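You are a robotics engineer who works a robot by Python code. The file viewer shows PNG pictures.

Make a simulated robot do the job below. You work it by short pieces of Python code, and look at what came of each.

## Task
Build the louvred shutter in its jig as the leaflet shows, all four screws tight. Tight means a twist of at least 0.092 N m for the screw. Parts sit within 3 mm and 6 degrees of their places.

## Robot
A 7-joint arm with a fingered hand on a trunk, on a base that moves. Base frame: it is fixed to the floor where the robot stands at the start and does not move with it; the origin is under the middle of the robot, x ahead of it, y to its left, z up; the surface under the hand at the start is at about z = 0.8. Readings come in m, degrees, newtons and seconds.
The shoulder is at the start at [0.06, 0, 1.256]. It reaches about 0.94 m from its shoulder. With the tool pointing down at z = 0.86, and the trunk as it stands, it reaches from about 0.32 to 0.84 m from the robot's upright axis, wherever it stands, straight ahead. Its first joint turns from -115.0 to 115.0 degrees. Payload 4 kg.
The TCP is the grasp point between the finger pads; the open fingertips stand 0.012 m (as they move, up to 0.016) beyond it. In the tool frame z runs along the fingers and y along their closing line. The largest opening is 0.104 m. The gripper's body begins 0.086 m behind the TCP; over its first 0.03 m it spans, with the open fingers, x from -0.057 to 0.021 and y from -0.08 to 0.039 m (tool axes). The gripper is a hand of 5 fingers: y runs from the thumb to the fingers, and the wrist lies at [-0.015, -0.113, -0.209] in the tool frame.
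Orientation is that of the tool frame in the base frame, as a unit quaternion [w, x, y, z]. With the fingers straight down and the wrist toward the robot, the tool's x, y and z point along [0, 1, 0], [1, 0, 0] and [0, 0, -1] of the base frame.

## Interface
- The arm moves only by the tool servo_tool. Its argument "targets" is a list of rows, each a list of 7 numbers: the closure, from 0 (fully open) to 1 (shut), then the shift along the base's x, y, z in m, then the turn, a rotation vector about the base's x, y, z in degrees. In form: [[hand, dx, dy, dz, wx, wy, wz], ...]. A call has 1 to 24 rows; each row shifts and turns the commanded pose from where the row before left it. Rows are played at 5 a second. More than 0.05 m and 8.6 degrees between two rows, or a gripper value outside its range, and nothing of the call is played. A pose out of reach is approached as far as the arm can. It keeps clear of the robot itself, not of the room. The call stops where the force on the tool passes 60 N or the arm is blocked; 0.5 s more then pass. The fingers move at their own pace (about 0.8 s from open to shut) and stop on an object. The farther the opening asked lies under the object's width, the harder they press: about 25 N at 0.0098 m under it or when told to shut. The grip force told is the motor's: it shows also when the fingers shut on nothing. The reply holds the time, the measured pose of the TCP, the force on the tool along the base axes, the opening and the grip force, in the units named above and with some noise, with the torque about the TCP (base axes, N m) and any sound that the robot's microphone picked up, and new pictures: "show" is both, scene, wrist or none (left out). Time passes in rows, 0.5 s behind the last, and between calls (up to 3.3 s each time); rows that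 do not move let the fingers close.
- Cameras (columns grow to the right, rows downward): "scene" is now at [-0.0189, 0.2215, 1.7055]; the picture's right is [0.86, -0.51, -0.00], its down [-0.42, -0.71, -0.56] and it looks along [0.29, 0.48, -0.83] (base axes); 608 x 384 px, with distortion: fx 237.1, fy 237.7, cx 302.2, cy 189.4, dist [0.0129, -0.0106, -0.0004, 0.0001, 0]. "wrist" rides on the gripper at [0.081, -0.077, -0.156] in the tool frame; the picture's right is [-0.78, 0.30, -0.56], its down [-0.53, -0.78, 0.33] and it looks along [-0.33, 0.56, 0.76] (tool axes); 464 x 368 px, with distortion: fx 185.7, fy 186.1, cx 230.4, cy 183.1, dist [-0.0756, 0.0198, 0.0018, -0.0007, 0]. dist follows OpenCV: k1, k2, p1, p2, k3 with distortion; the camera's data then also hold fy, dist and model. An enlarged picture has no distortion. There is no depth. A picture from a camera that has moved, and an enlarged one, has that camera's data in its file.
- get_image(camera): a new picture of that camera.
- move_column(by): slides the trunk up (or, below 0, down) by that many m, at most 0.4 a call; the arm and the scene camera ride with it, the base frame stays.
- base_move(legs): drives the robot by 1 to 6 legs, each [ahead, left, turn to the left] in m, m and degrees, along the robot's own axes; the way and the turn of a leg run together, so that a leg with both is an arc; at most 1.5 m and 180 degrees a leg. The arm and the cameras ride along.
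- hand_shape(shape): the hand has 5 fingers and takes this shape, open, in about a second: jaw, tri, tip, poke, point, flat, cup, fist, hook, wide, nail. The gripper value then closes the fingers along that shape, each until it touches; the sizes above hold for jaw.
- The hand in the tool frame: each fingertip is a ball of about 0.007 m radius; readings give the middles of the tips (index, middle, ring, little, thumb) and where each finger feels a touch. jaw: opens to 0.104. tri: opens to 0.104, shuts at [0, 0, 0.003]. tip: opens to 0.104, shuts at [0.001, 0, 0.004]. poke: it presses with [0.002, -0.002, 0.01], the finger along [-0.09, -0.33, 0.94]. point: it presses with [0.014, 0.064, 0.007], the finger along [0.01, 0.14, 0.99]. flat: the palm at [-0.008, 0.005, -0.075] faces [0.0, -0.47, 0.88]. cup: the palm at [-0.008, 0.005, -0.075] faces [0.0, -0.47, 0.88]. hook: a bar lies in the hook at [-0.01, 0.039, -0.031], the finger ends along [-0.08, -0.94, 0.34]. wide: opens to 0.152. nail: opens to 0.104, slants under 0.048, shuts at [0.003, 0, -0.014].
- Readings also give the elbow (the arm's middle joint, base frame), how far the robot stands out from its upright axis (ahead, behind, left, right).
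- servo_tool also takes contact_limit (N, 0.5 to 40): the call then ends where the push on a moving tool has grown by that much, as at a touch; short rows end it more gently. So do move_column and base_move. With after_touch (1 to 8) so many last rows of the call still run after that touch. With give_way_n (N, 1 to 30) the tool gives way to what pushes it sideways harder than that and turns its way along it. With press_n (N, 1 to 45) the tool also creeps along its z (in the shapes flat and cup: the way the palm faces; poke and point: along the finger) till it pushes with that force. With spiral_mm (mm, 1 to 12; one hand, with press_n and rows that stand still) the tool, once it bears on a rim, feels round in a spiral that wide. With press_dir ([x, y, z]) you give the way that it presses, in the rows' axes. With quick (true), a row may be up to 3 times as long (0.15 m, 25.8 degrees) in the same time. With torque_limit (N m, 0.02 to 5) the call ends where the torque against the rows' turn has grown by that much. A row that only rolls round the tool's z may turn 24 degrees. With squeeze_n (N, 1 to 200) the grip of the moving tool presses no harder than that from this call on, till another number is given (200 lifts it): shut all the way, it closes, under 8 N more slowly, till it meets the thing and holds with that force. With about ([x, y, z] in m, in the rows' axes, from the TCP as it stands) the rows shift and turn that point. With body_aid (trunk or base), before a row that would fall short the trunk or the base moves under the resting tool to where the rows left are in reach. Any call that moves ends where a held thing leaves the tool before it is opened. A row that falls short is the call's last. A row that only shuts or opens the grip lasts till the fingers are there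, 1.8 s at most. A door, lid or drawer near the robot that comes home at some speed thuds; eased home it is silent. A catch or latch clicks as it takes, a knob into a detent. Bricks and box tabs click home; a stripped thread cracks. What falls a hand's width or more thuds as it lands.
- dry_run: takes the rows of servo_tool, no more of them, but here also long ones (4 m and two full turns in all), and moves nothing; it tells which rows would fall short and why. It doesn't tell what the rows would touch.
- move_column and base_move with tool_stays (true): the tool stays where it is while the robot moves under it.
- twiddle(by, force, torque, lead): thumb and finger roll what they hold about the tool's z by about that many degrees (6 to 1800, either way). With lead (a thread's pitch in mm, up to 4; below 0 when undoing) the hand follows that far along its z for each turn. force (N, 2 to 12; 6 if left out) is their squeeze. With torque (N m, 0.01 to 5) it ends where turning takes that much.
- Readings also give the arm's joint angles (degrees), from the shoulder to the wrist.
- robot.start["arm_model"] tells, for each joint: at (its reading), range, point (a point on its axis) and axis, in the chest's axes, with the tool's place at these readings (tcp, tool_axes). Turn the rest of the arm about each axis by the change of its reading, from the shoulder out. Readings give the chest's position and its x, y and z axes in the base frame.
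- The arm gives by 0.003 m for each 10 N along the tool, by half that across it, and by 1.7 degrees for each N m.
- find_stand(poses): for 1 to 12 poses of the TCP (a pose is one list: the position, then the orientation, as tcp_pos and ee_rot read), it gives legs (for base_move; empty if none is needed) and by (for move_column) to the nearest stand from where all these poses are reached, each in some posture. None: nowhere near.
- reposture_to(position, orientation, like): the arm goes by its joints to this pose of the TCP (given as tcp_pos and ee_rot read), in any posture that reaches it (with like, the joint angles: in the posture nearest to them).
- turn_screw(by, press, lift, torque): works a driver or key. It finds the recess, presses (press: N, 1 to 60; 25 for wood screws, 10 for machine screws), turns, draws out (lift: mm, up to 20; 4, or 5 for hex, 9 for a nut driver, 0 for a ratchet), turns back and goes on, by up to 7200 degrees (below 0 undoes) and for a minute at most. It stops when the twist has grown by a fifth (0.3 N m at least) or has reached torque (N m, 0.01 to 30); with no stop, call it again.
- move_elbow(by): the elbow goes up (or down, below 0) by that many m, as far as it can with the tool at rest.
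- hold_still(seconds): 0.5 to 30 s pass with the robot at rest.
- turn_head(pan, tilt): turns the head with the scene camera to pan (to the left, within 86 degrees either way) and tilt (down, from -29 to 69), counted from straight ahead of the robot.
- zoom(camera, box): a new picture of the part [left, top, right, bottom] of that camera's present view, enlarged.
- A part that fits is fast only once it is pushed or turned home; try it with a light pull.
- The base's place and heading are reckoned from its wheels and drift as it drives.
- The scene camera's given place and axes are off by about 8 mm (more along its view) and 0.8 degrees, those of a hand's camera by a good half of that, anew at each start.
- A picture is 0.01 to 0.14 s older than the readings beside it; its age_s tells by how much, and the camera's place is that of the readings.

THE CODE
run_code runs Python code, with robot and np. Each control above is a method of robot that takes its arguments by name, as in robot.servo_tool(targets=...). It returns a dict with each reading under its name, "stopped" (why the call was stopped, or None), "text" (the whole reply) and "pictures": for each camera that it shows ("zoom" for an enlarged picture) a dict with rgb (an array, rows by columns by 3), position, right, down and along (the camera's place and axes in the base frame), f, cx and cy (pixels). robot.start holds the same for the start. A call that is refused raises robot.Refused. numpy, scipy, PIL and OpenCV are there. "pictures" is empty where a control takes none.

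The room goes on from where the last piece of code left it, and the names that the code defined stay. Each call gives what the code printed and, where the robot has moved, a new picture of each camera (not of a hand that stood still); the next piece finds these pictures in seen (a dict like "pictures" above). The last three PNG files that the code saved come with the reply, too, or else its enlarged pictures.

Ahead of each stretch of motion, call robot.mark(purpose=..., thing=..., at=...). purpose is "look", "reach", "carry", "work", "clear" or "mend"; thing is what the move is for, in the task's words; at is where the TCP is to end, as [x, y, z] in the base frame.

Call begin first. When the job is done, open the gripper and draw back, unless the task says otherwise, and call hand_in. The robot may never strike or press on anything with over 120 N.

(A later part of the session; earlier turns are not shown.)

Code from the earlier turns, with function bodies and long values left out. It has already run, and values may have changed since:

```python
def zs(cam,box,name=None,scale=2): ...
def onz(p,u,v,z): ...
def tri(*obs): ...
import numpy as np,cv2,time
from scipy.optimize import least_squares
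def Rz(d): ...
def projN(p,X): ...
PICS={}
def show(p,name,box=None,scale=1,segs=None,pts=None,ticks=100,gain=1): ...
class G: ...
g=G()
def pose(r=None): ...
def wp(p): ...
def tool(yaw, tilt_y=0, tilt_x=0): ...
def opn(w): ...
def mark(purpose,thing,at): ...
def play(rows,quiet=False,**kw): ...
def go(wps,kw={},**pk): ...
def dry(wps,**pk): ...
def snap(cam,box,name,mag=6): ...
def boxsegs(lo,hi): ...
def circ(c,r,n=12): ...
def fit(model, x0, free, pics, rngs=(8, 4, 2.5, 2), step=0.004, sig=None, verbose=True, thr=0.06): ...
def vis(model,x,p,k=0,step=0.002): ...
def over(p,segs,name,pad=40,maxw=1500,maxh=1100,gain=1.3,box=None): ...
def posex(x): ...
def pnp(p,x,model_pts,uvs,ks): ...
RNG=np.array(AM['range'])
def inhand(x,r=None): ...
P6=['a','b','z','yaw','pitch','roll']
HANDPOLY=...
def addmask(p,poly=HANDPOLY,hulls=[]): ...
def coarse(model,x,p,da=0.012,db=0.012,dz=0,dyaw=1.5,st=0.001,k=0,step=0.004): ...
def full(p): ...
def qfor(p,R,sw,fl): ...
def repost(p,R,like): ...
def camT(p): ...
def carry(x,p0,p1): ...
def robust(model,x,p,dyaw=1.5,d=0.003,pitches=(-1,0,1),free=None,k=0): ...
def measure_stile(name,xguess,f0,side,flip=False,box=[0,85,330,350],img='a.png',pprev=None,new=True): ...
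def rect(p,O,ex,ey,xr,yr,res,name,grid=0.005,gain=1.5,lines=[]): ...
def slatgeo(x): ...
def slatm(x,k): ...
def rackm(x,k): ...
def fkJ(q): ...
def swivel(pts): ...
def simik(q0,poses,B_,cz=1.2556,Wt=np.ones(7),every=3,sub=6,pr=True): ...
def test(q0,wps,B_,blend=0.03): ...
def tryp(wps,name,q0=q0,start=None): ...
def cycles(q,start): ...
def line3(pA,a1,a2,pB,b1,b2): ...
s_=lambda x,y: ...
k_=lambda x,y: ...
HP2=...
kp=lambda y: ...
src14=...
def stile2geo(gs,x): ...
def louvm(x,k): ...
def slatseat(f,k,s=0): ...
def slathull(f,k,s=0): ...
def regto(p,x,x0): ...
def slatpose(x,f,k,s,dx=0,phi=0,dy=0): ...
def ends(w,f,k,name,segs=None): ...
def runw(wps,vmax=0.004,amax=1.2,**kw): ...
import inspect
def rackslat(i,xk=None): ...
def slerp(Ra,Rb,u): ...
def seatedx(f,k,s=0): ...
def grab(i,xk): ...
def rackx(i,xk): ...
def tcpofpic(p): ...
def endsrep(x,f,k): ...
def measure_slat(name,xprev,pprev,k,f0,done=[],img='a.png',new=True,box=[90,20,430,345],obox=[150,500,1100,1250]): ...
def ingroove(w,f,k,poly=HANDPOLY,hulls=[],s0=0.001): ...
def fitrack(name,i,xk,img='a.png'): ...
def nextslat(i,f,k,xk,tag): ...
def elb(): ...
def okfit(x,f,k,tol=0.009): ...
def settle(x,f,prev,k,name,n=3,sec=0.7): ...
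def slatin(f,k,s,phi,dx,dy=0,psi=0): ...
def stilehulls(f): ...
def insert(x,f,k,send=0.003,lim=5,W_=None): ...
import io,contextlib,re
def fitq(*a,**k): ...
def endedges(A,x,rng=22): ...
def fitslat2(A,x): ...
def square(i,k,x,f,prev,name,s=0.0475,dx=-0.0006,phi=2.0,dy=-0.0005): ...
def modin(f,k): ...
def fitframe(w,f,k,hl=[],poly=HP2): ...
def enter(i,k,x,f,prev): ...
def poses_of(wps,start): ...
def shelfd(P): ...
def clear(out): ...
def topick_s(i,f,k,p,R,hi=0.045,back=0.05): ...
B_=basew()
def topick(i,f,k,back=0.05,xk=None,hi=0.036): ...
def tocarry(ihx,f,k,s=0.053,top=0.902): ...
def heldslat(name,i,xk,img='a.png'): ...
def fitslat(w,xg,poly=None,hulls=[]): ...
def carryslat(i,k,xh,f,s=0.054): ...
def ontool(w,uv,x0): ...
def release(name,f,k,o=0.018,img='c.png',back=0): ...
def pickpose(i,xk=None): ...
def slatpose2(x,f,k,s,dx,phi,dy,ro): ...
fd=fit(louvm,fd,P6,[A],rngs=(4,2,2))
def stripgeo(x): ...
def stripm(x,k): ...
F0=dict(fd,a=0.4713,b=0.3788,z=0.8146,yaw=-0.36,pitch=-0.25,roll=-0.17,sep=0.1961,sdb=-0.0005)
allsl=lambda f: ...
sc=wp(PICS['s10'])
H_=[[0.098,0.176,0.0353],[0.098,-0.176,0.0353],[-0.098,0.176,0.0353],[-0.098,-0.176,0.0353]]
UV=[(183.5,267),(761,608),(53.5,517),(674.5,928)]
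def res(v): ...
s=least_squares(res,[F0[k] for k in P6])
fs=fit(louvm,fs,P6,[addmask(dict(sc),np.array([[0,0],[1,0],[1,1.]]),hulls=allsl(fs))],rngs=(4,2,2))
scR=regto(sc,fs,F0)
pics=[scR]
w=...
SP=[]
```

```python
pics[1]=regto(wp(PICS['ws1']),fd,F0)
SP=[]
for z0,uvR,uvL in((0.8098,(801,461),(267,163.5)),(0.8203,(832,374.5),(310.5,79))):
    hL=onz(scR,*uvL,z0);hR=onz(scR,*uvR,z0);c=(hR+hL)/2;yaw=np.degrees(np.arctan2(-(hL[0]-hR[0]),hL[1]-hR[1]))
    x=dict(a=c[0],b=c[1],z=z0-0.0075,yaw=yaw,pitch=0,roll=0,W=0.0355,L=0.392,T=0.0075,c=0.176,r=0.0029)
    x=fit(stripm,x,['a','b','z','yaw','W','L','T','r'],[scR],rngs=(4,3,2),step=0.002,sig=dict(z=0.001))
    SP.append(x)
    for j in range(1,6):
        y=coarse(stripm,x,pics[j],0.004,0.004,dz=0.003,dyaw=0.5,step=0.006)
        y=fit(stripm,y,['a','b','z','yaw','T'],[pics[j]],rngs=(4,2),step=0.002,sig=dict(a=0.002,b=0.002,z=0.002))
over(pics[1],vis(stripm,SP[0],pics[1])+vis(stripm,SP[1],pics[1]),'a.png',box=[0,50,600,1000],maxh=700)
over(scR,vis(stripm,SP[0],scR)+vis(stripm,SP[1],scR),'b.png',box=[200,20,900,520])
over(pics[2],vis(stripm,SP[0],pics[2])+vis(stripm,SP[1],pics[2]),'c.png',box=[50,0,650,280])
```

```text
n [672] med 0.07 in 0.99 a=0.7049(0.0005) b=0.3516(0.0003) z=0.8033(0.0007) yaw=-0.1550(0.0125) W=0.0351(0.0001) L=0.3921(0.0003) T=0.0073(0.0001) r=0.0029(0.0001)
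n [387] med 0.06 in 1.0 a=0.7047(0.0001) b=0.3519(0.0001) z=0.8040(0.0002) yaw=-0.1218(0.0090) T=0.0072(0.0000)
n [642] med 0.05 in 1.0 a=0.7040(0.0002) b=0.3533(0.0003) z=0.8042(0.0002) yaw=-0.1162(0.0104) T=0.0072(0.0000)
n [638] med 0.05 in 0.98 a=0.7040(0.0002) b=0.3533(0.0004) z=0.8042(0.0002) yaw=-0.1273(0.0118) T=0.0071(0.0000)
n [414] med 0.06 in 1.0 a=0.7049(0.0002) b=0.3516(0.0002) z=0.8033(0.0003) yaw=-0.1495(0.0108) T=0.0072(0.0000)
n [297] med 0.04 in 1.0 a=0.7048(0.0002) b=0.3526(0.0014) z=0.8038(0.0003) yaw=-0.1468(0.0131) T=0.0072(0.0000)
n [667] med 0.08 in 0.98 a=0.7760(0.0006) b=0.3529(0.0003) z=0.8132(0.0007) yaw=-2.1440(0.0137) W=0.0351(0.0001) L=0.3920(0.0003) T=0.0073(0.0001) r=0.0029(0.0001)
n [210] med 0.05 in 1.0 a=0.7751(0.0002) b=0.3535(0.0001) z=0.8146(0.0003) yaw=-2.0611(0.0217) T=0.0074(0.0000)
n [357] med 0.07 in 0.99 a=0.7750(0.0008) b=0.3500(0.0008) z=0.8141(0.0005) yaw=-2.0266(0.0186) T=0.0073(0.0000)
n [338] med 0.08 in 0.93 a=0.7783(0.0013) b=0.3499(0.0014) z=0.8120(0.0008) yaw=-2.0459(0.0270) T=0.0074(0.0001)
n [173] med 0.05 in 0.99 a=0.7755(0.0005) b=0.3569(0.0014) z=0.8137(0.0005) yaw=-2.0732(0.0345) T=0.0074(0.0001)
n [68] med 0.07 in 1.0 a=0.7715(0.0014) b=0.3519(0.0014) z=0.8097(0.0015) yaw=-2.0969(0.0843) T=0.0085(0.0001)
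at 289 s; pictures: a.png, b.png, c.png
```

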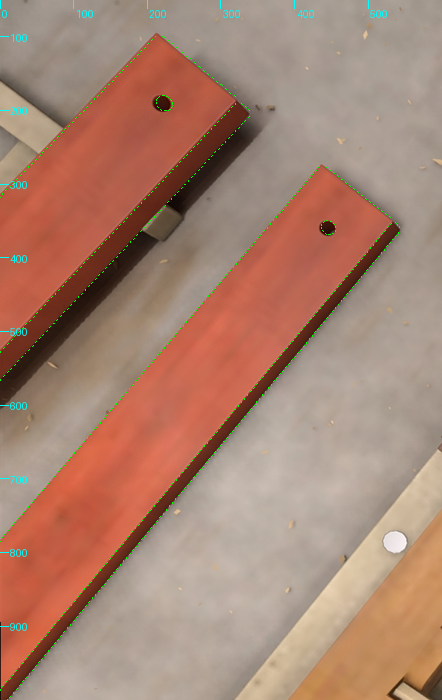

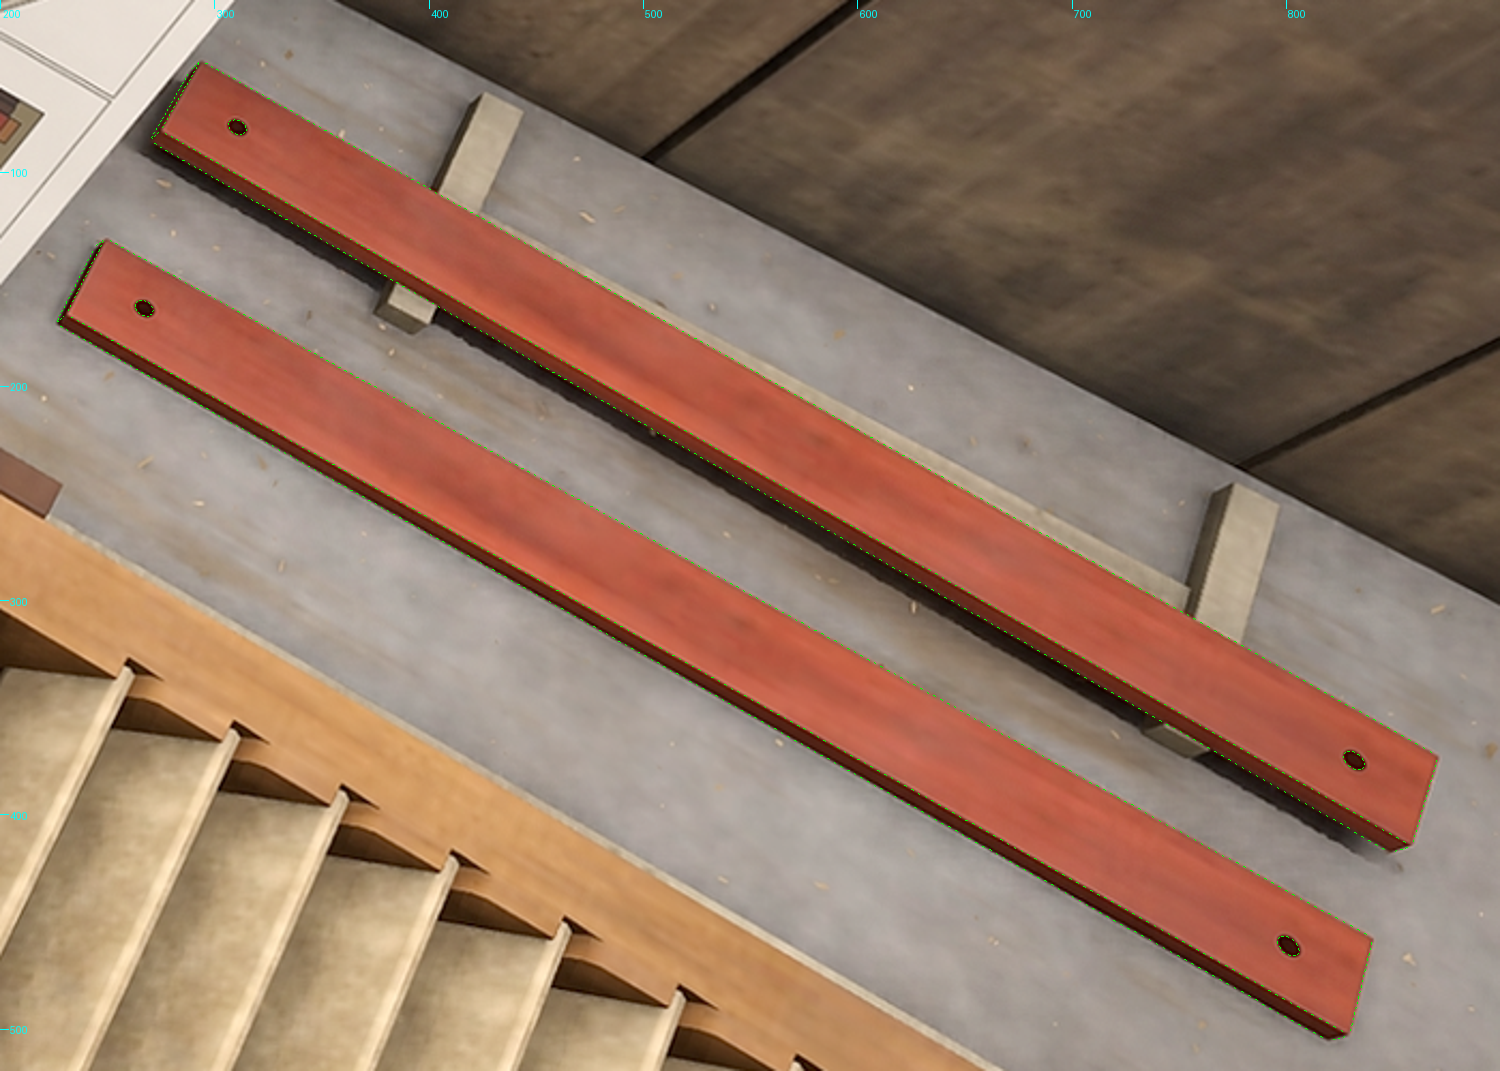

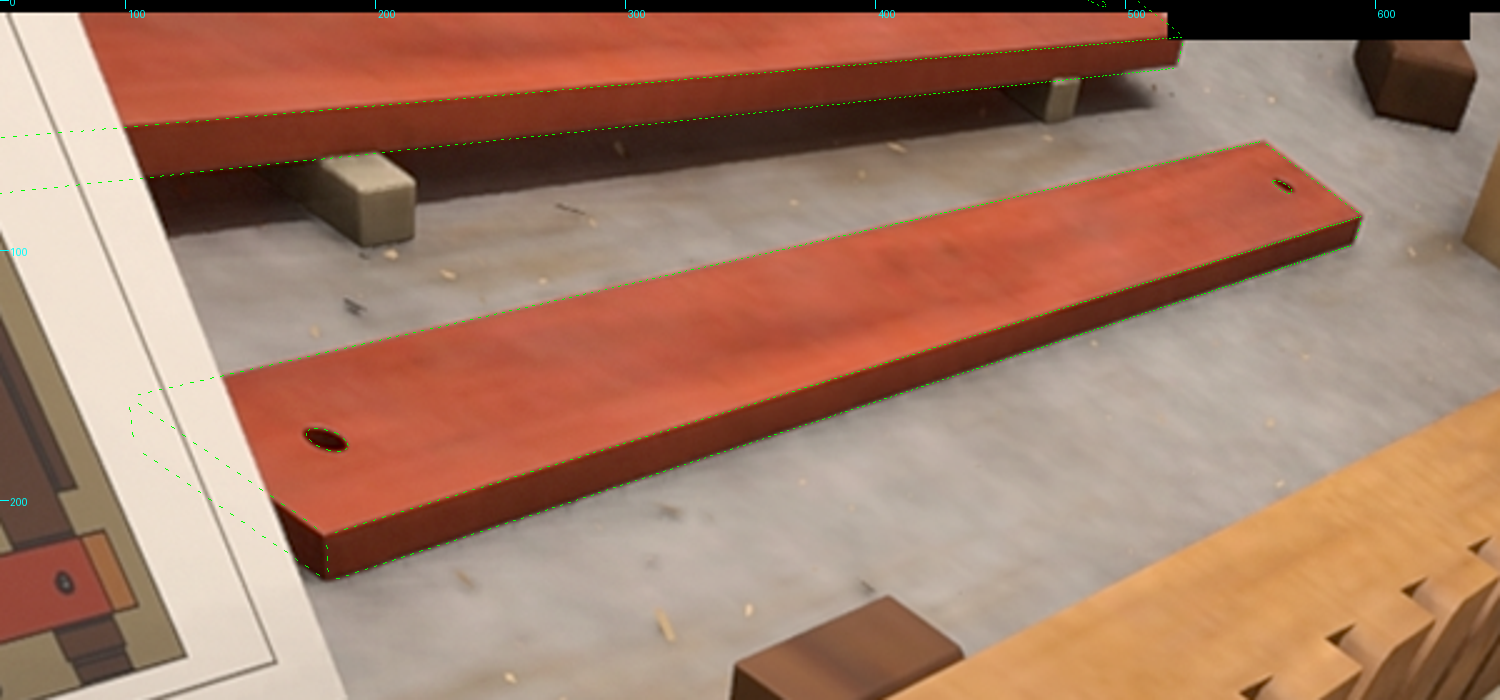

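```python
S1=dict(SP[0],a=0.7047,b=0.352,z=0.8037,yaw=-0.14,T=0.0072,W=0.0351,L=0.392);S2=dict(S1,a=0.7755,b=0.353,z=0.814,yaw=-2.07)
def stripseat(f,sa):
    R,t=posex(f);return R@Rz(0),R@np.array([sa*f['sep']/2,sa*f['sdb']/2,f['sH']])+t
RS=tool(0,0)
print(RS,tool(0,4),tool(0,0,5))
def stripcycle(B,q0,st,cz=1.2556,yaw=0,pr=True):
    q=np.array(q0,float);allq=[];em=0
    for S,sa in((S1,1),(S2,-1)) if False else ((S1,-1),(S2,1)):
        pk=np.array([S['a'],S['b'],S['z']+0.011]);Rk=tool(yaw+S['yaw'],0);ps=stripseat(F0,sa)[1]+[0,0,0.011];Rp=tool(yaw,0)
        segs=[[(np.array([0.5*(st[0][0]+pk[0]),0.5*(st[0][1]+pk[1]),0.91]),slerp(st[1],Rk,0.6)),(pk+[0,0,0.05],Rk),(pk,Rk)],[(pk+[0,0,0.07],Rk),(ps+[0,0,0.03],Rp),(ps,Rp)]]
        for wps in segs:
            o=simik(q,poses_of(wps,st),B,cz=cz,pr=False);q=o[-1][0];st=wps[-1][:2];allq+=[v[0] for v in o];em=max(em,max(v[2] for v in o))
            if pr: print('  ',q.round(0),'elbow',o[-1][3][3].round(2),'err',round(max(v[2] for v in o),1))
    A_=np.array(allq);return np.minimum(A_-RNG[:,0],RNG[:,1]-A_).min(0).round(0),em,q
for B in(B_,(0.024,0.378,0),(0.024,0.25,0)):
    print(B,stripcycle(B,g.last['joint angles'],(pose()[0]+[0,B[1]-B_[1],0],pose()[1])))
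```

```text
[[ 0.  1.  0.]
 [ 1.  0.  0.]
 [ 0.  0. -1.]] [[ 0.      1.      0.    ]
 [ 0.9976  0.      0.0698]
 [ 0.0698  0.     -0.9976]] [[ 0.      0.9962 -0.0872]
 [ 1.      0.      0.    ]
 [ 0.     -0.0872 -0.9962]]
   [ 37.  85.  27.  64. -55.   4.  13.] elbow [0.36 0.33 1.29] err 0.1
   [ 38.  63.  -7. 127. -39. -49.  -3.] elbow [0.33 0.35 1.41] err 0.3
   [ 33.  93.  38.  43. -50.  18.   1.] elbow [0.38 0.35 1.24] err 0.3
   [ 28.  65.   2.  99. -39. -22.  14.] elbow [0.36 0.4  1.41] err 0.3
(np.float64(0.0236679584408434), np.float64(0.5430542585628461), np.float64(0.1999999999999993)) (array([ 55.,  62., 109.,  23., 109.,  66., 120.]), np.float64(0.3304081436182122), array([ 27.707 ,  64.5085,   2.3012,  99.3016, -39.2951, -22.1055,  14.2016]))
   [ -0.  78.  -7.  74. -35. -11.  37.] elbow [0.42 0.38 1.33] err 0.1
   [-20.  71. -18. 137.  -5. -63.  24.] elbow [0.39 0.49 1.37] err 0.2
   [  7.  84.   8.  55. -40.   6.  32.] elbow [0.43 0.33 1.29] err 0.3
   [-15.  65. -19. 107. -19. -30.  33.] elbow [0.39 0.46 1.4 ] err 0.3
(0.024, 0.378, 0) (array([ 55.,  71., 126.,  13., 124.,  52., 119.]), np.float64(0.3264294155542232), array([-14.729 ,  65.4721, -18.7667, 106.9736, -19.4328, -29.9134,  32.5592]))
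   [-21.  80. -17.  72. -24.  -7.  47.] elbow [0.41 0.37 1.32] err 0.1
   [-63.  71. -24. 133.  13. -43.  48.] elbow [0.23 0.54 1.37] err 0.2
   [-12.  84.  -6.  53. -27.   8.  41.] elbow [0.42 0.32 1.29] err 0.2
   [-41.  69. -27. 104. -10. -22.  48.] elbow [0.33 0.46 1.38] err 0.3
(0.024, 0.25, 0) (array([ 49.,  71., 118.,  18., 134.,  72., 119.]), np.float64(0.25656628376638824), array([-40.6243,  68.8499, -27.2588, 103.8167, -10.4769, -22.0056,  48.0448]))
at 289 s; pictures: none, as the robot has not moved
```

```python
for z in(0.808,0.811,0.814):
    print(z,onz(scR,427.3,119.4,z).round(4),onz(scR,755.3,294.4,z).round(4),onz(pics[1],25,243,z).round(4),onz(pics[1],0,270,z).round(4))
print([onz(scR,*uv,0.814).round(4) for uv in((426,64),(443,72),(775,245),(796,256),(383,153),(403,163))])
zs('scene',[450,190,540,250],'a.png')
zs('wrist',[0,30,60,100],'b.png')
```

```text
0.808 [0.8112 0.4457 0.808 ] [0.8099 0.2225 0.808 ] [0.8103 0.2243 0.808 ] [0.8105 0.2349 0.808 ]
0.811 [0.8086 0.4466 0.811 ] [0.8072 0.2242 0.811 ] [0.8071 0.2239 0.811 ] [0.8072 0.2345 0.811 ]
0.814 [0.8059 0.4476 0.814 ] [0.8046 0.2259 0.814 ] [0.8038 0.2236 0.814 ] [0.804 0.234 0.814]
[array([0.8516, 0.4628, 0.814 ]), array([0.8523, 0.4506, 0.814 ]), array([0.8512, 0.2227, 0.814 ]), array([0.8511, 0.2093, 0.814 ]), array([0.7601, 0.4647, 0.814 ]), array([0.7607, 0.4506, 0.814 ])]
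at 289 s; pictures: a.png, b.png
```

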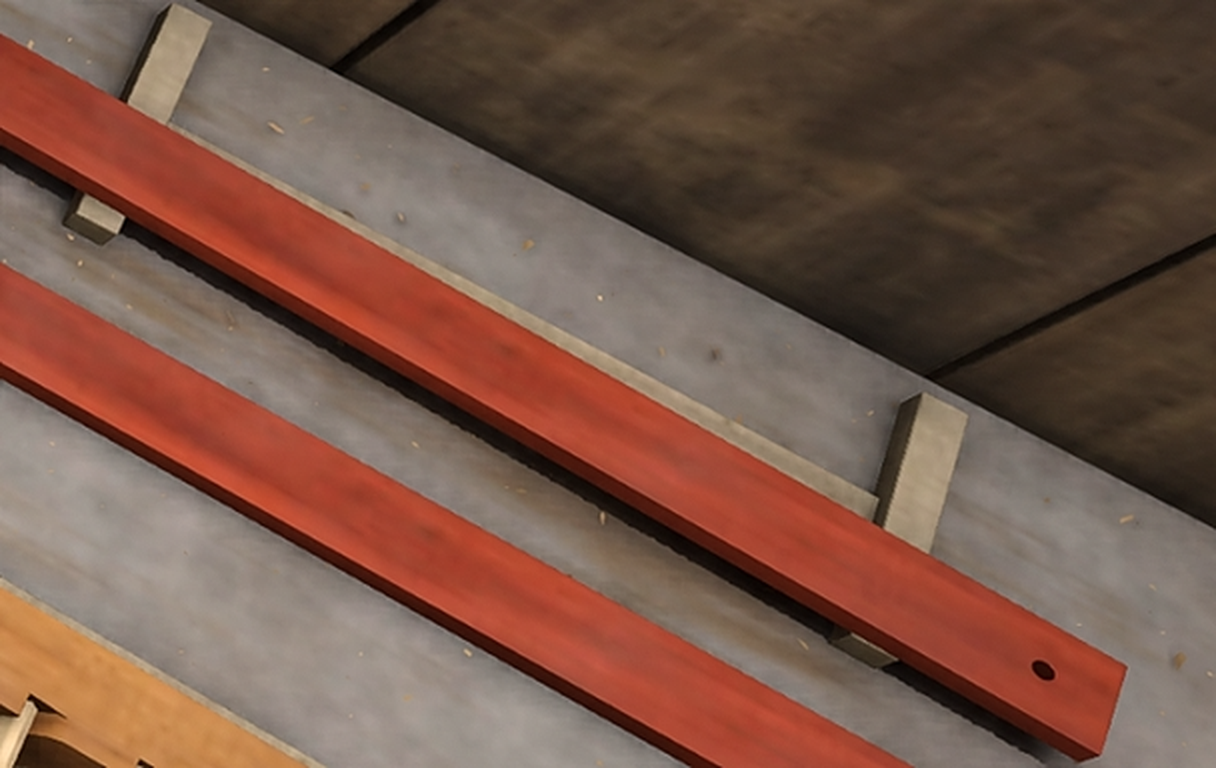

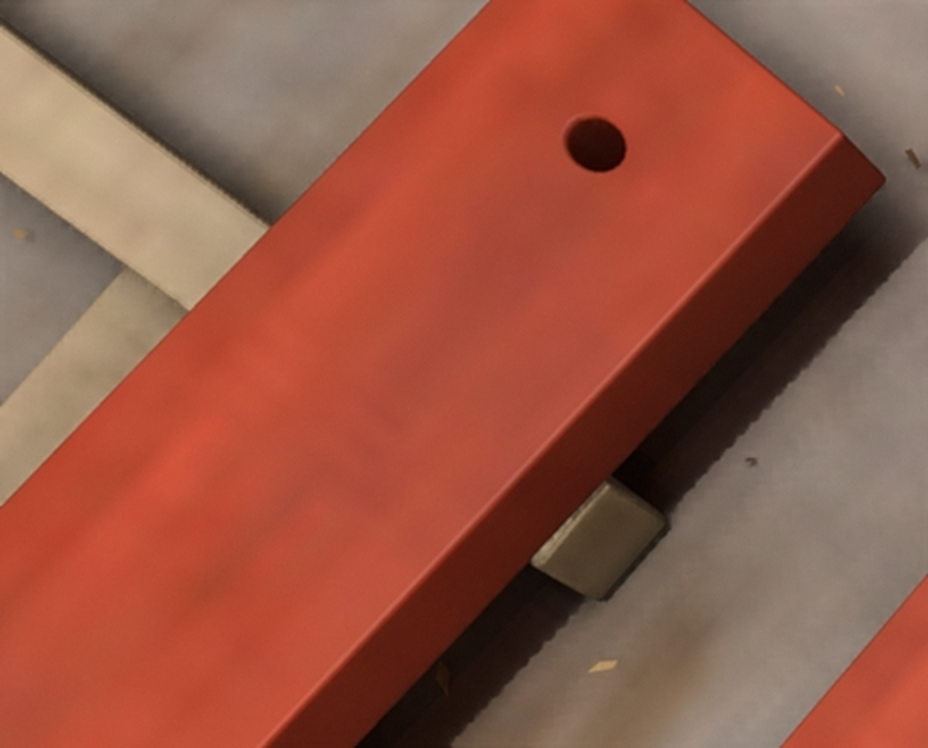

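```python
for s in g.log:
    m=re.search(r'opening: ([\d.]+)',s)
    if m and 0.028<float(m.group(1))<0.062:
        ft=re.search(r'fingertips: (.*)',s).group(1);tc=re.search(r'touch: (.*)',s)
        print(re.search(r'time: ([\d.]+)',s).group(1),m.group(1),re.search(r'grasp_force: ([\d.]+)',s).group(1),ft,tc.group(1) if tc else '')
```

```text
10.5 0.0559 0.0 [[0.0061, 0.0347, 0.0037], [-0.0112, 0.0346, 0.0045], [-0.0269, 0.0363, 0.0001], [-0.0428, 0.0372, -0.0119], [0.001, -0.0359, 0.0035]] 
13.3 0.0505 0.0 [[0.005, 0.0319, 0.0046], [-0.0111, 0.033, 0.0028], [-0.0281, 0.033, 0.0], [-0.0423, 0.0335, -0.0117], [0.0005, -0.0332, 0.0029]] [-, -, [-0.0319, 0.0326, 0.0083], -, -]
14.5 0.0457 0.1 [[0.0071, 0.0303, 0.0041], [-0.011, 0.0303, 0.0037], [-0.0279, 0.0296, 0.0], [-0.0422, 0.0331, -0.0117], [-0.0006, -0.0312, 0.0034]] 
30.4 0.0544 0.1 [[0.0059, 0.0337, 0.0039], [-0.0111, 0.0339, 0.0047], [-0.0283, 0.0346, 0.0002], [-0.0417, 0.0365, -0.0128], [0.0001, -0.0367, 0.0029]] 
35.5 0.0546 0.1 [[0.0059, 0.0337, 0.0039], [-0.0111, 0.0339, 0.0047], [-0.0283, 0.0346, 0.0002], [-0.0417, 0.0365, -0.0128], [0.0001, -0.0367, 0.0029]] 
37.2 0.0515 0.0 [[0.0063, 0.0326, 0.0039], [-0.0104, 0.0329, 0.0049], [-0.0281, 0.0338, -0.0002], [-0.0418, 0.0359, -0.0128], [-0.0005, -0.0342, 0.0037]] 
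47.1 0.0452 0.0 [[0.0069, 0.0295, 0.0041], [-0.0098, 0.0291, 0.0038], [-0.0271, 0.0282, 0.0], [-0.0419, 0.0269, -0.0122], [-0.0001, -0.0342, 0.0026]] 
51.9 0.0541 0.0 [[0.0059, 0.0337, 0.0035], [-0.0101, 0.034, 0.0039], [-0.0272, 0.0347, 0.0008], [-0.0417, 0.037, -0.0126], [0.0001, -0.0357, 0.0031]] 
53.6 0.0522 0.1 [[0.0064, 0.0336, 0.0039], [-0.0109, 0.0331, 0.004], [-0.0267, 0.0328, 0.0002], [-0.0417, 0.0366, -0.0114], [0.0008, -0.0346, 0.0031]] 
75.8 0.0405 0.0 [[0.0063, 0.0284, 0.0044], [-0.012, 0.0272, 0.0039], [-0.0284, 0.0253, 0.0], [-0.0432, 0.0238, -0.0103], [-0.0006, -0.0312, 0.0024]] 
81.5 0.052 0.0 [[0.006, 0.033, 0.0044], [-0.0119, 0.0329, 0.0044], [-0.0282, 0.0325, -0.0005], [-0.0417, 0.0362, -0.0121], [-0.0003, -0.0343, 0.0038]] 
82.9 0.0505 0.0 [[0.0057, 0.0324, 0.0039], [-0.0109, 0.0323, 0.0033], [-0.0282, 0.0325, -0.0005], [-0.0419, 0.0352, -0.0115], [0.0004, -0.0331, 0.0023]] 
84.8 0.0505 0.0 [[0.0057, 0.0324, 0.0039], [-0.0109, 0.0323, 0.0033], [-0.0282, 0.0325, -0.0005], [-0.0419, 0.0352, -0.0115], [0.0004, -0.0331, 0.0023]] 
109.4 0.0526 0.2 [[0.0066, 0.0328, 0.004], [-0.0121, 0.0331, 0.0042], [-0.0283, 0.0335, 0.0006], [-0.0426, 0.0365, -0.0126], [-0.0007, -0.035, 0.0032]] 
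113.0 0.0402 0.1 [[0.0061, 0.0268, 0.0042], [-0.0116, 0.0269, 0.0042], [-0.0281, 0.0281, -0.0006], [-0.0418, 0.0298, -0.0122], [-0.0004, -0.0277, 0.0033]] 
116.2 0.0307 0.1 [[0.0062, 0.0232, 0.0039], [-0.0117, 0.0234, 0.0042], [-0.0268, 0.0236, -0.0001], [-0.0412, 0.0252, -0.0111], [-0.0002, -0.0225, 0.0035]]
at 289 s; pictures: none, as the robot has not moved
```

```python
for s in g.log:
    m=re.search(r'opening: ([\d.]+)',s)
    if m and float(re.search(r'grasp_force: ([\d.]+)',s).group(1))>5 and float(re.search(r'time: ([\d.]+)',s).group(1))<118:
        ft=re.search(r'fingertips: (.*)',s).group(1);tc=re.search(r'touch: (.*)',s)
        T=np.array(eval(ft));print(re.search(r'time: ([\d.]+)',s).group(1),m.group(1),re.search(r'grasp_force: ([\d.]+)',s).group(1),'slope',np.degrees(np.polyfit(T[:3,0],T[:3,1],1)[0]).round(1),tc.group(1) if tc else '')
```

```text
16.0 0.0278 25.2 slope 2.3 [[0.0062, 0.0181, 0.0033], [-0.0113, 0.0173, 0.0041], [-0.0274, 0.0161, 0.0002], [-0.0433, 0.0158, -0.0126], [0.0008, -0.0183, 0.0026]]
19.5 0.0269 24.9 slope 1.8 [[0.005, 0.018, 0.0043], [-0.0109, 0.017, 0.0043], [-0.0282, 0.0162, 0.001], [-0.042, 0.0143, -0.0121], [-0.0003, -0.0183, 0.0029]]
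27.0 0.0266 25.5 slope 1.6 [[0.0045, 0.0181, 0.004], [-0.0107, 0.0165, 0.0035], [-0.0284, 0.017, 0.0009], [-0.0427, 0.0141, -0.0123], [-0.0003, -0.019, 0.0034]]
28.9 0.0263 24.2 slope 0.3 [[0.0074, 0.0174, 0.0043], [-0.0109, 0.017, 0.0047], [-0.0279, 0.0156, 0.0012], [-0.0428, 0.0157, -0.012], [-0.0013, -0.019, 0.0024]]
29.2 0.0262 24.9 slope 1.8 [[0.0068, 0.0166, 0.0035], [-0.0111, 0.0168, 0.0043], [-0.0275, 0.0162, 0.001], [-0.0421, 0.0158, -0.0118], [-0.0011, -0.0191, 0.0028]]
38.7 0.0274 25.0 slope 1.1 [[0.0068, 0.0158, 0.0039], [-0.0105, 0.0152, 0.0049], [-0.0267, 0.0135, 0.0007], [-0.0432, 0.0135, -0.0119], [-0.0008, -0.0208, 0.0034]]
42.5 0.0237 24.7 slope 1.2 [[0.0073, 0.016, 0.0037], [-0.0104, 0.0141, 0.0031], [-0.0271, 0.014, -0.0003], [-0.0423, 0.0131, -0.0118], [-0.0001, -0.0199, 0.0031]]
44.0 0.0237 24.6 slope 1.2 [[0.0075, 0.016, 0.0038], [-0.0112, 0.0159, 0.0044], [-0.0271, 0.0136, 0.0], [-0.0421, 0.0131, -0.0123], [-0.0002, -0.0204, 0.0029]]
45.4 0.0242 25.0 slope 1.2 [[0.0065, 0.0155, 0.0032], [-0.0099, 0.0153, 0.0039], [-0.0272, 0.0139, 0.0], [-0.0417, 0.012, -0.0122], [0.0008, -0.0207, 0.0031]]
46.3 0.0242 25.2 slope 1.2 [[0.0069, 0.016, 0.0034], [-0.01, 0.0152, 0.0024], [-0.0273, 0.0139, -0.0005], [-0.0421, 0.0124, -0.0123], [-0.0004, -0.021, 0.0027]]
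55.4 0.0257 25.1 slope 1.8 [[0.0063, 0.0162, 0.0041], [-0.0098, 0.0144, 0.0042], [-0.0276, 0.014, -0.0009], [-0.0441, 0.0128, -0.0108], [0.0, -0.0187, 0.0036]]
58.4 0.0244 24.8 slope 5.0 [[0.0066, 0.0175, 0.0043], [-0.0107, 0.0147, 0.004], [-0.0269, 0.0142, 0.0001], [-0.0426, 0.0135, -0.0112], [-0.0002, -0.0182, 0.0027]]
71.6 0.0234 25.0 slope 2.8 [[0.007, 0.0169, 0.0045], [-0.0115, 0.0154, 0.0039], [-0.0261, 0.0139, 0.0001], [-0.0424, 0.0132, -0.0112], [-0.0009, -0.0188, 0.0028]]
73.0 0.0236 24.7 slope 3.3 [[0.0068, 0.017, 0.0042], [-0.0108, 0.0151, 0.004], [-0.0269, 0.0136, -0.0003], [-0.0427, 0.0131, -0.0107], [-0.0001, -0.0193, 0.003]]
75.1 0.0234 25.0 slope 3.3 [[0.0067, 0.0169, 0.0059], [-0.0113, 0.015, 0.0041], [-0.0262, 0.0138, -0.0004], [-0.0421, 0.0118, -0.0111], [0.0001, -0.0187, 0.0031]]
86.6 0.0277 24.8 slope 2.5 [[0.0061, 0.0164, 0.0029], [-0.0117, 0.0155, 0.004], [-0.0271, 0.0147, 0.0012], [-0.0424, 0.014, -0.0123], [-0.0002, -0.019, 0.0029]]
90.7 0.0261 24.6 slope 4.7 [[0.0062, 0.0176, 0.0041], [-0.0105, 0.0162, 0.0031], [-0.0277, 0.0134, 0.0011], [-0.0417, 0.0128, -0.0135], [0.0004, -0.0197, 0.0029]]
98.6 0.0261 25.4 slope 4.1 [[0.0063, 0.0164, 0.0046], [-0.0115, 0.0157, 0.0039], [-0.0273, 0.0138, 0.0011], [-0.0429, 0.0129, -0.0126], [-0.0014, -0.0189, 0.0034]]
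101.8 0.0246 25.3 slope 3.3 [[0.0062, 0.0176, 0.0034], [-0.0115, 0.0151, 0.0036], [-0.0271, 0.0148, 0.0018], [-0.0418, 0.0142, -0.0117], [-0.0008, -0.0187, 0.0023]]
103.7 0.0244 25.6 slope 3.3 [[0.0068, 0.0174, 0.0041], [-0.0115, 0.0153, 0.004], [-0.0286, 0.0141, 0.0013], [-0.0417, 0.0131, -0.0119], [-0.0014, -0.0189, 0.003]]
105.6 0.025 25.5 slope 3.3 [[0.0067, 0.0172, 0.0042], [-0.0106, 0.0149, 0.0048], [-0.0283, 0.0138, 0.0003], [-0.0423, 0.0131, -0.0123], [-0.0003, -0.0189, 0.0034]]
107.7 0.0252 25.2 slope 4.3 [[0.0065, 0.0166, 0.0034], [-0.0112, 0.0151, 0.0043], [-0.0262, 0.0143, 0.0014], [-0.0414, 0.0123, -0.012], [0.0001, -0.0189, 0.003]]
at 289 s; pictures: none, as the robot has not moved
```

```python
def strippick(S,h):
    R=tool(S['yaw']+3.3,4,-1.5);return np.array([S['a'],S['b'],S['z']+h])-R@[-0.002,0,0],R
pk,Rk=strippick(S1,0.012);p,R=pose();o=opn(0.049)
wps=[(p+[0.01,0.01,0.022],slerp(R,Rk,0.08),opn(0.02)),(np.array([0.62,0.30,0.915]),slerp(R,Rk,0.68),o),(pk+[-0.005,-0.003,0.05],Rk,o),(pk+[0,0,0.022],Rk,o)]
dry(wps)
mark('reach','cover strip',pk)
r=go(wps,blend=0.025)
w=wp(snap('wrist',[0,0,464,368],'wt1',mag=3))
over(w,vis(stripm,S1,w)+vis(stripm,S2,w),'a.png',box=full(w),gain=1.1)
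```

```text
15 every row is in reach
fingertips at the last pose, as now bent (base frame): [[0.501, 0.628, 0.835], [0.509, 0.613, 0.834], [0.516, 0.598, 0.837], [0.526, 0.584, 0.848], [0.479, 0.609, 0.835]]
t 292.5 p [0.7037 0.3536 0.8398] y [0.998 0.051 0.031] z [ 0.027  0.074 -0.997] F [-0.3 -1.3  0.5] M [-0.03  0.01  0.01] open 0.0466 grip 0.0 q [47.6, 87.3, 42.1, 66.2, -59.3, 9.8, 2.2] | stop: None | joints allow a turn about the tool's z of: [120.0, -60.0]
at 293 s; pictures: scene, wrist, a.png
```

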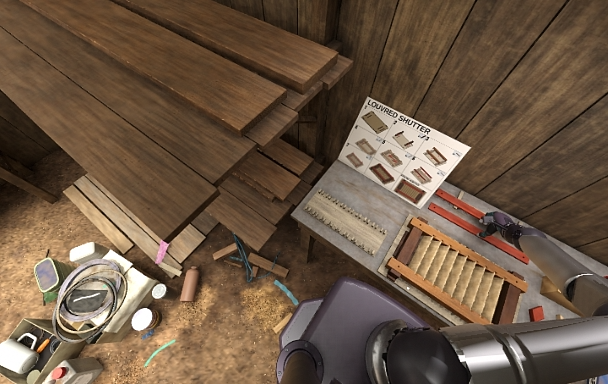

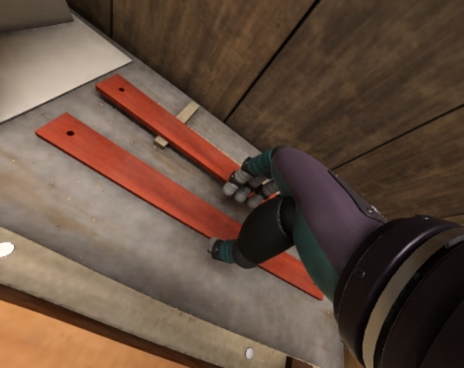

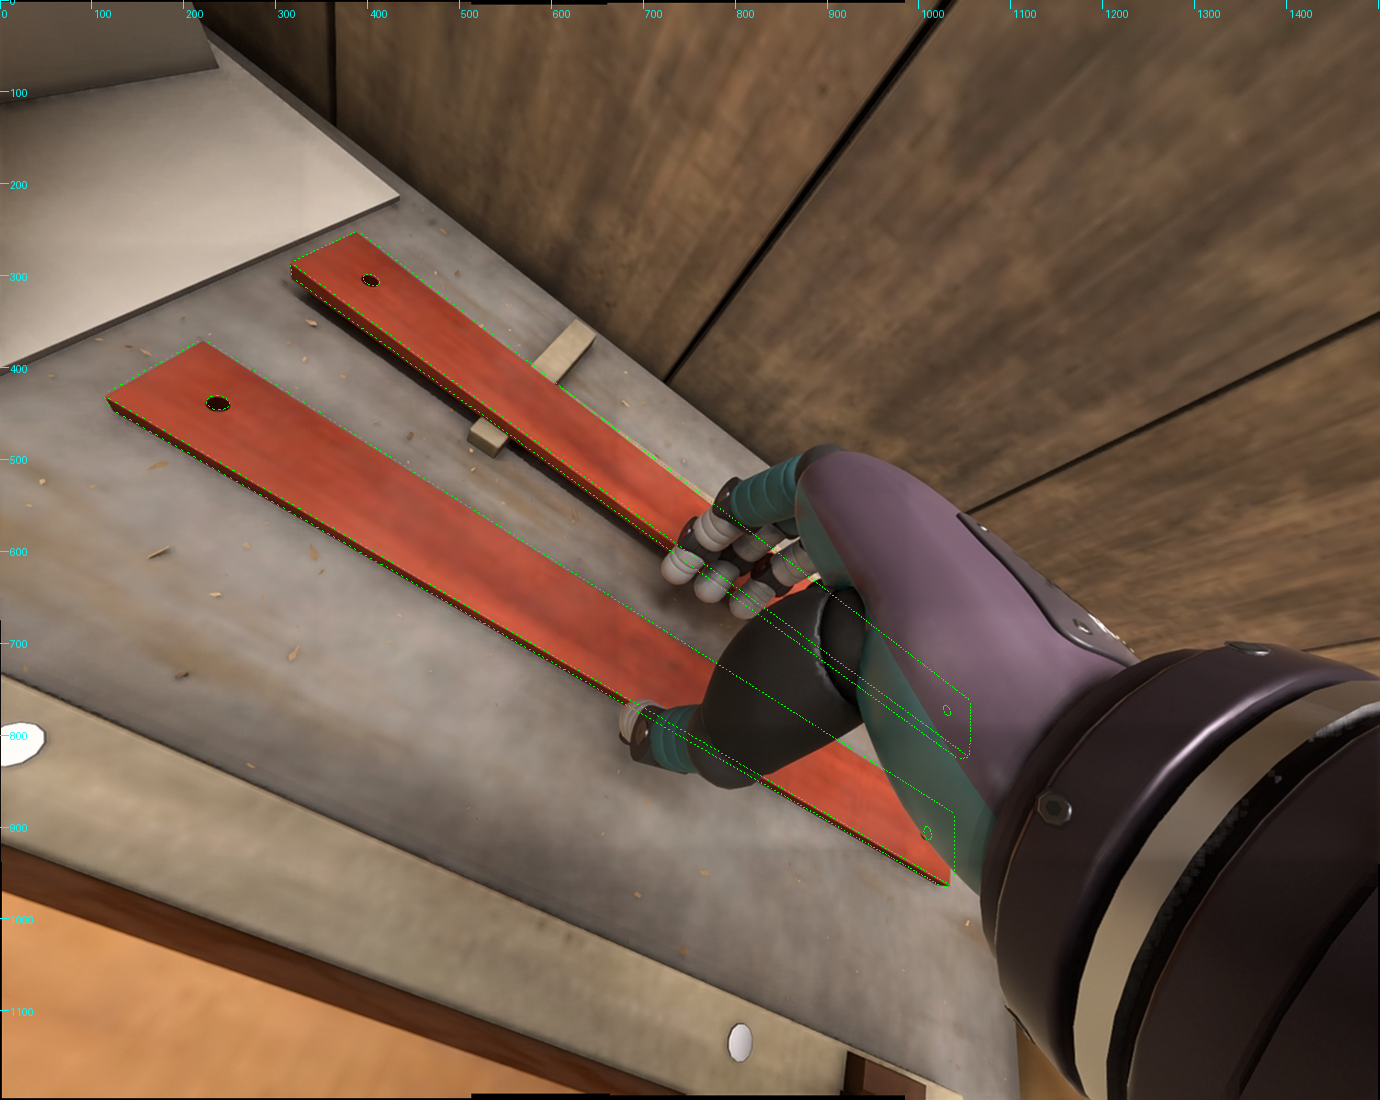

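```python
A=addmask(dict(w),HANDPOLY)
y=fit(stripm,S1,['a','b','z','yaw'],[A],rngs=(5,3,2),step=0.002)
pk,Rk=strippick(y,0.0095);print(pk-pose()[0])
mark('reach','cover strip',pk)
r=go([(pk+[0,0,0.008],Rk),(pk,Rk)],kw=dict(contact_limit=3),vmax=0.006,ease=0,blend=0.001)
print(r['touch'] if 'touch' in r else None,pose()[0][2]-y['z'])
w=wp(snap('wrist',[150,130,330,290],'wt2',mag=6));show(PICS['wt2'],'a.png')
```

```text
n [466] med 0.1 in 1.0 a=0.7050(0.0001) b=0.3528(0.0001) z=0.8018(0.0001) yaw=-0.1942(0.0078)
[ 0.0011  0.0012 -0.0284]
t 294.6 p [0.7048 0.355  0.8116] y [0.998 0.051 0.02 ] z [ 0.017  0.072 -0.997] F [0.4 0.2 0.1] M [-0.03  0.03  0.  ] open 0.0479 grip 0.0 q [46.4, 90.9, 41.8, 62.9, -59.2, 9.4, 0.7] | stop: stopped in row 5: the force on the tool changed by as much as was asked; the commanded pose now lies on the row's line, as far along as the tool got | joints allow a turn about the tool's z of: [0.0, -30.0] ; stopped in row 5: the force on the tool changed by as much as was asked; the commanded pose now lies on the row's line, as far along as the tool got
None 0.009821110243197428
at 295 s; pictures: scene, wrist, a.png
```

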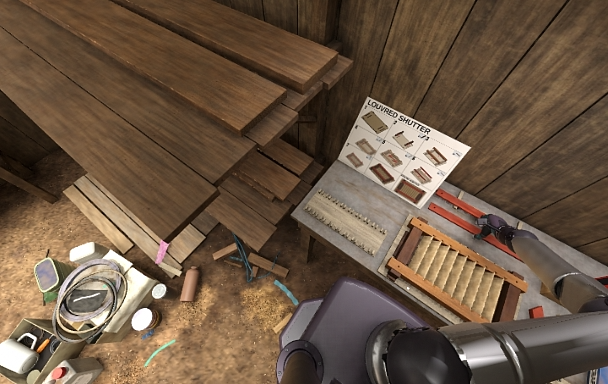

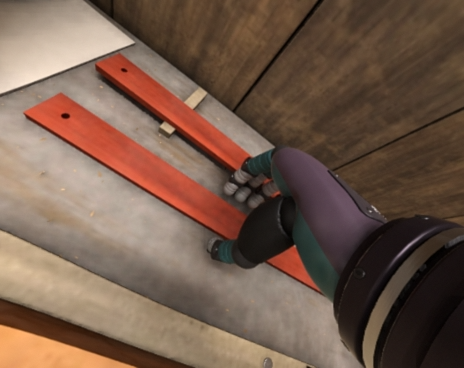

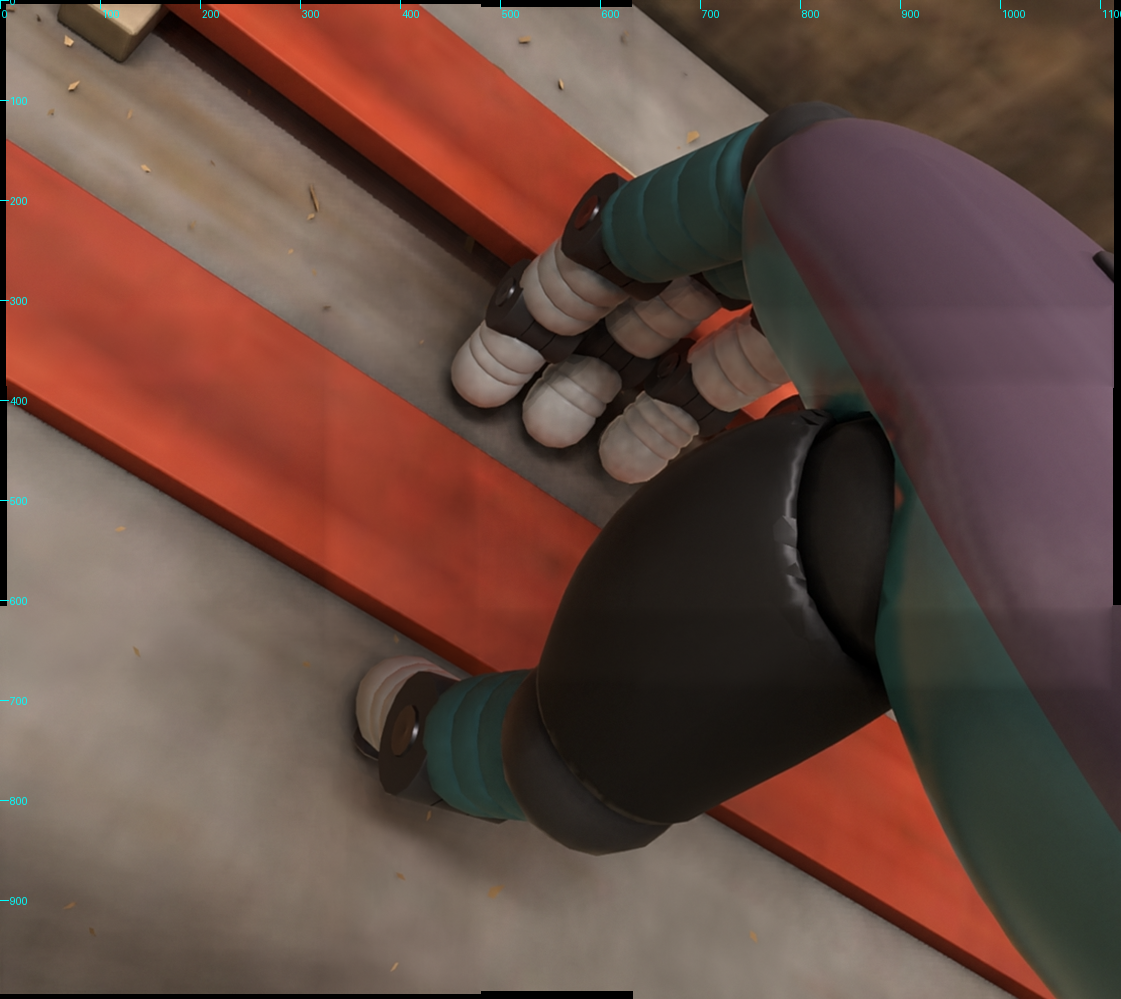

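```python
r=play([[1,0,0,-0.0005,0,0,0],[1,0,0,0,0,0,0],[1,0,0,0,0,0,0]],squeeze_n=14)
print(r['fingertips'])
w=wp(snap('wrist',[0,60,340,330],'wt3',mag=4));A=addmask(dict(w),HANDPOLY)
y1=coarse(stripm,y,A,0.004,0.004,dz=0.002,dyaw=2.5,step=0.006);y1=fit(stripm,y1,P6,[A],rngs=(5,3,2),step=0.002)
ihs=inhand(y1);T=np.array([t_ for t_ in r['touch'] if t_ is not None]);print('contacts in strip axes',(1000*(T-ihs[1])@ihs[0]).round(1))
over(w,vis(stripm,y1,w),'a.png',box=full(w),gain=1.1)
```

```text
t 295.8 p [0.7053 0.355  0.8118] y [0.998 0.052 0.026] z [ 0.022  0.071 -0.997] F [-0.4  0.2  1.3] M [-0.01 -0.    0.02] open 0.0302 grip 13.5 q [46.4, 90.9, 41.9, 62.8, -59.2, 9.3, 0.6] | stop: None | mean force: [0.13, -0.14, 2.02] ; touch: [[0.0054, 0.0129, 0.0058], [-0.0122, 0.0129, 0.0068], [-0.0266, 0.0114, 0.0033], -, [0.0001, -0.0229, 0.0037]] ; joints allow a turn about the tool's z of: [0.0, -30.0]
[[0.0062, 0.0191, 0.0037], [-0.0111, 0.0178, 0.0038], [-0.0268, 0.0158, 0.0003], [-0.0423, 0.018, -0.0121], [-0.0005, -0.0292, 0.0026]]
n [434] med 0.06 in 0.97 a=0.7007(0.0001) b=0.3498(0.0002) z=0.8021(0.0002) yaw=-0.4138(0.0415) pitch=0.0460(0.1281) roll=-0.0728(0.1053)
contacts in strip axes [[ 17.2  11.8   4.6]
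 [ 18.3  -5.6   2.4]
 [ 17.6 -20.3   4.8]
 [-18.2   4.3   5.4]]
at 296 s; pictures: scene, wrist, a.png
```

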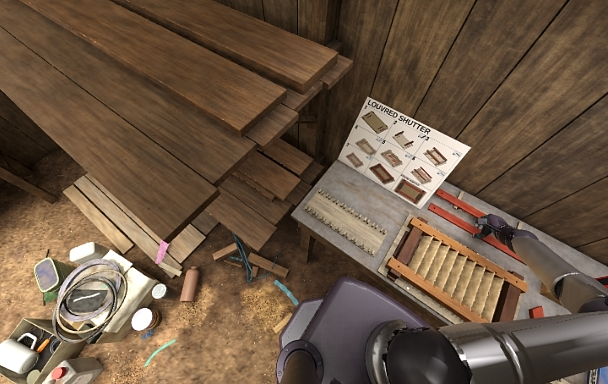

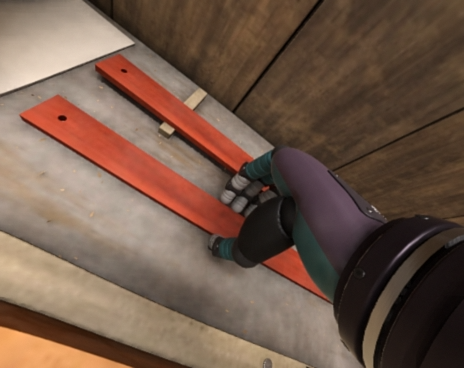

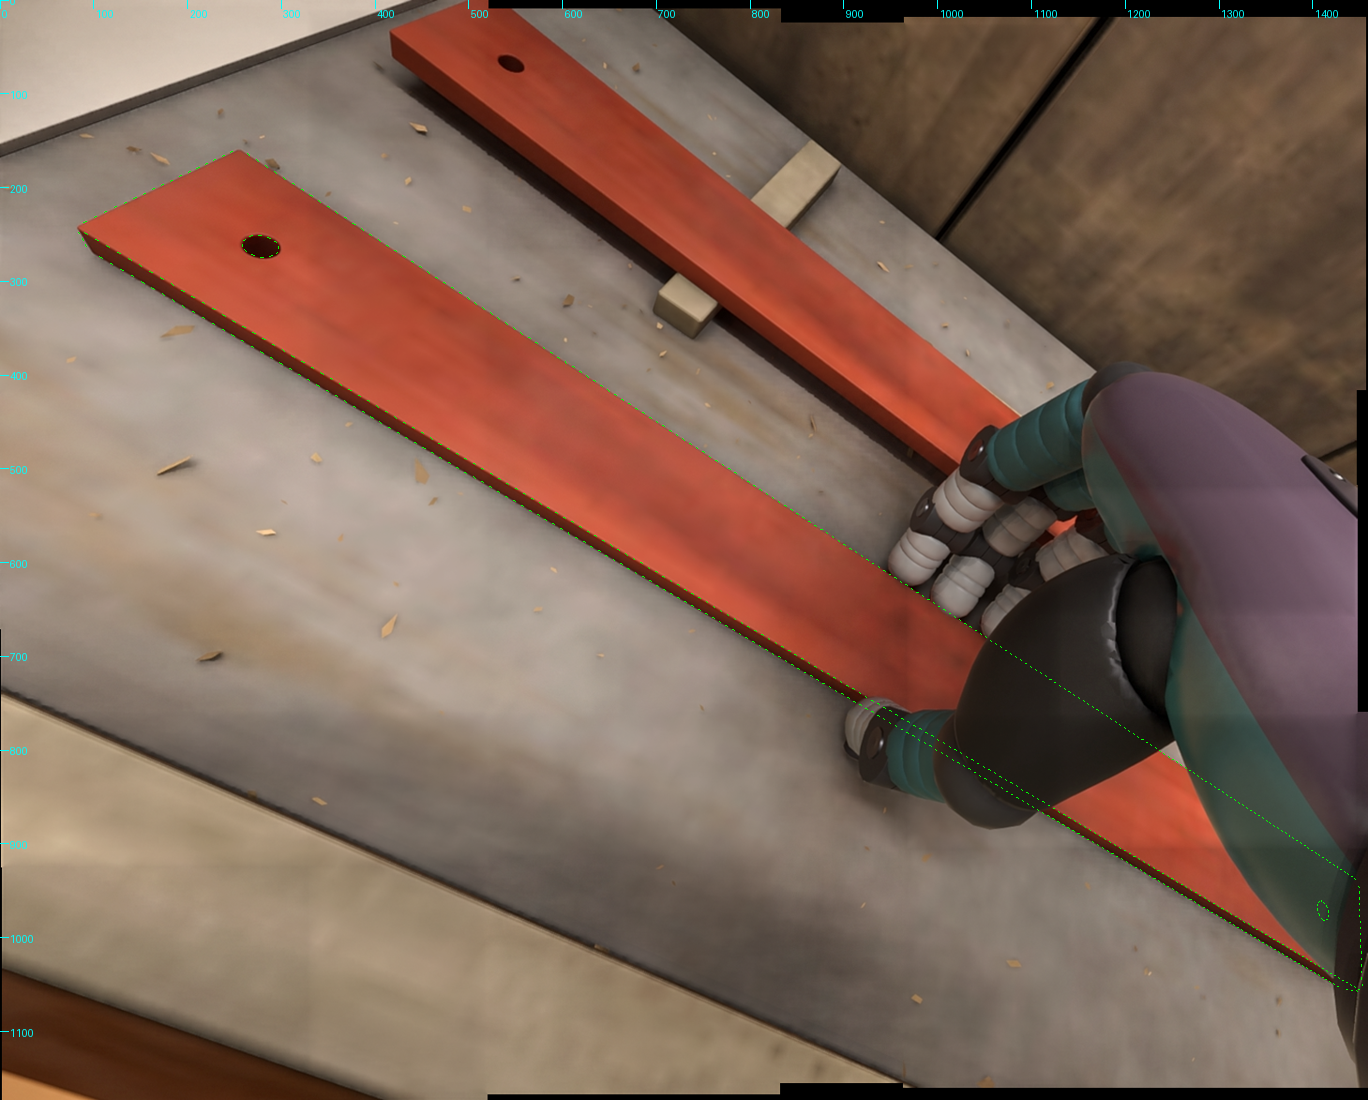

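```python
p,R=pose()
mark('carry','cover strip',stripseat(F0,1)[1]+[0,0,0.011])
r=go([(p+[0,0,0.016],R)],vmax=0.008,ease=0)
def fitstrip(w,xg,hulls=[]):
    A=addmask(dict(w),HANDPOLY,hulls=hulls)
    with contextlib.redirect_stdout(io.StringIO()):
        x=robust(stripm,xg,A,dyaw=2.0,d=0.004,pitches=(0,))
    return fit(stripm,x,P6,[A],rngs=(5,3,2),step=0.002)
w=wp(snap('wrist',[0,60,340,330],'wt4',mag=4))
y2=fitstrip(w,carry(y1,wp(PICS['wt3']),w))
ihs=inhand(y2);T=np.array([t_ for t_ in r['touch'] if t_ is not None]);print('contacts in strip axes',(1000*(T-ihs[1])@ihs[0]).round(1),r['fingertips'])
over(w,vis(stripm,y2,w),'a.png',box=full(w),gain=1.1)
```

```text
t 297.0 p [0.7051 0.3532 0.826 ] y [0.998 0.052 0.023] z [ 0.019  0.071 -0.997] F [-0.2 -0.6 -1. ] M [-0.02  0.01  0.01] open 0.0213 grip 14.5 q [46.7, 88.7, 41.5, 64.7, -58.6, 9.7, 1.4] | stop: None | touch: [-, [-0.0081, 0.0193, 0.0131], -, -, [-0.0025, -0.0167, 0.0092]] ; joints allow a turn about the tool's z of: [0.0, -40.0]
n [395] med 0.17 in 0.98 a=0.7017(0.0001) b=0.3484(0.0002) z=0.8178(0.0003) yaw=-1.5282(0.0457) pitch=-1.6852(0.1825) roll=-0.5934(0.1145)
contacts in strip axes [[ 23.2  -0.6  -5.7]
 [-13.1   1.8  -1.1]] [[0.0059, 0.0082, 0.001], [-0.0104, 0.0199, 0.0052], [-0.027, 0.0134, -0.0008], [-0.0414, 0.0135, -0.0118], [0.0011, -0.015, 0.0008]]
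at 297 s; pictures: scene, wrist, a.png
```

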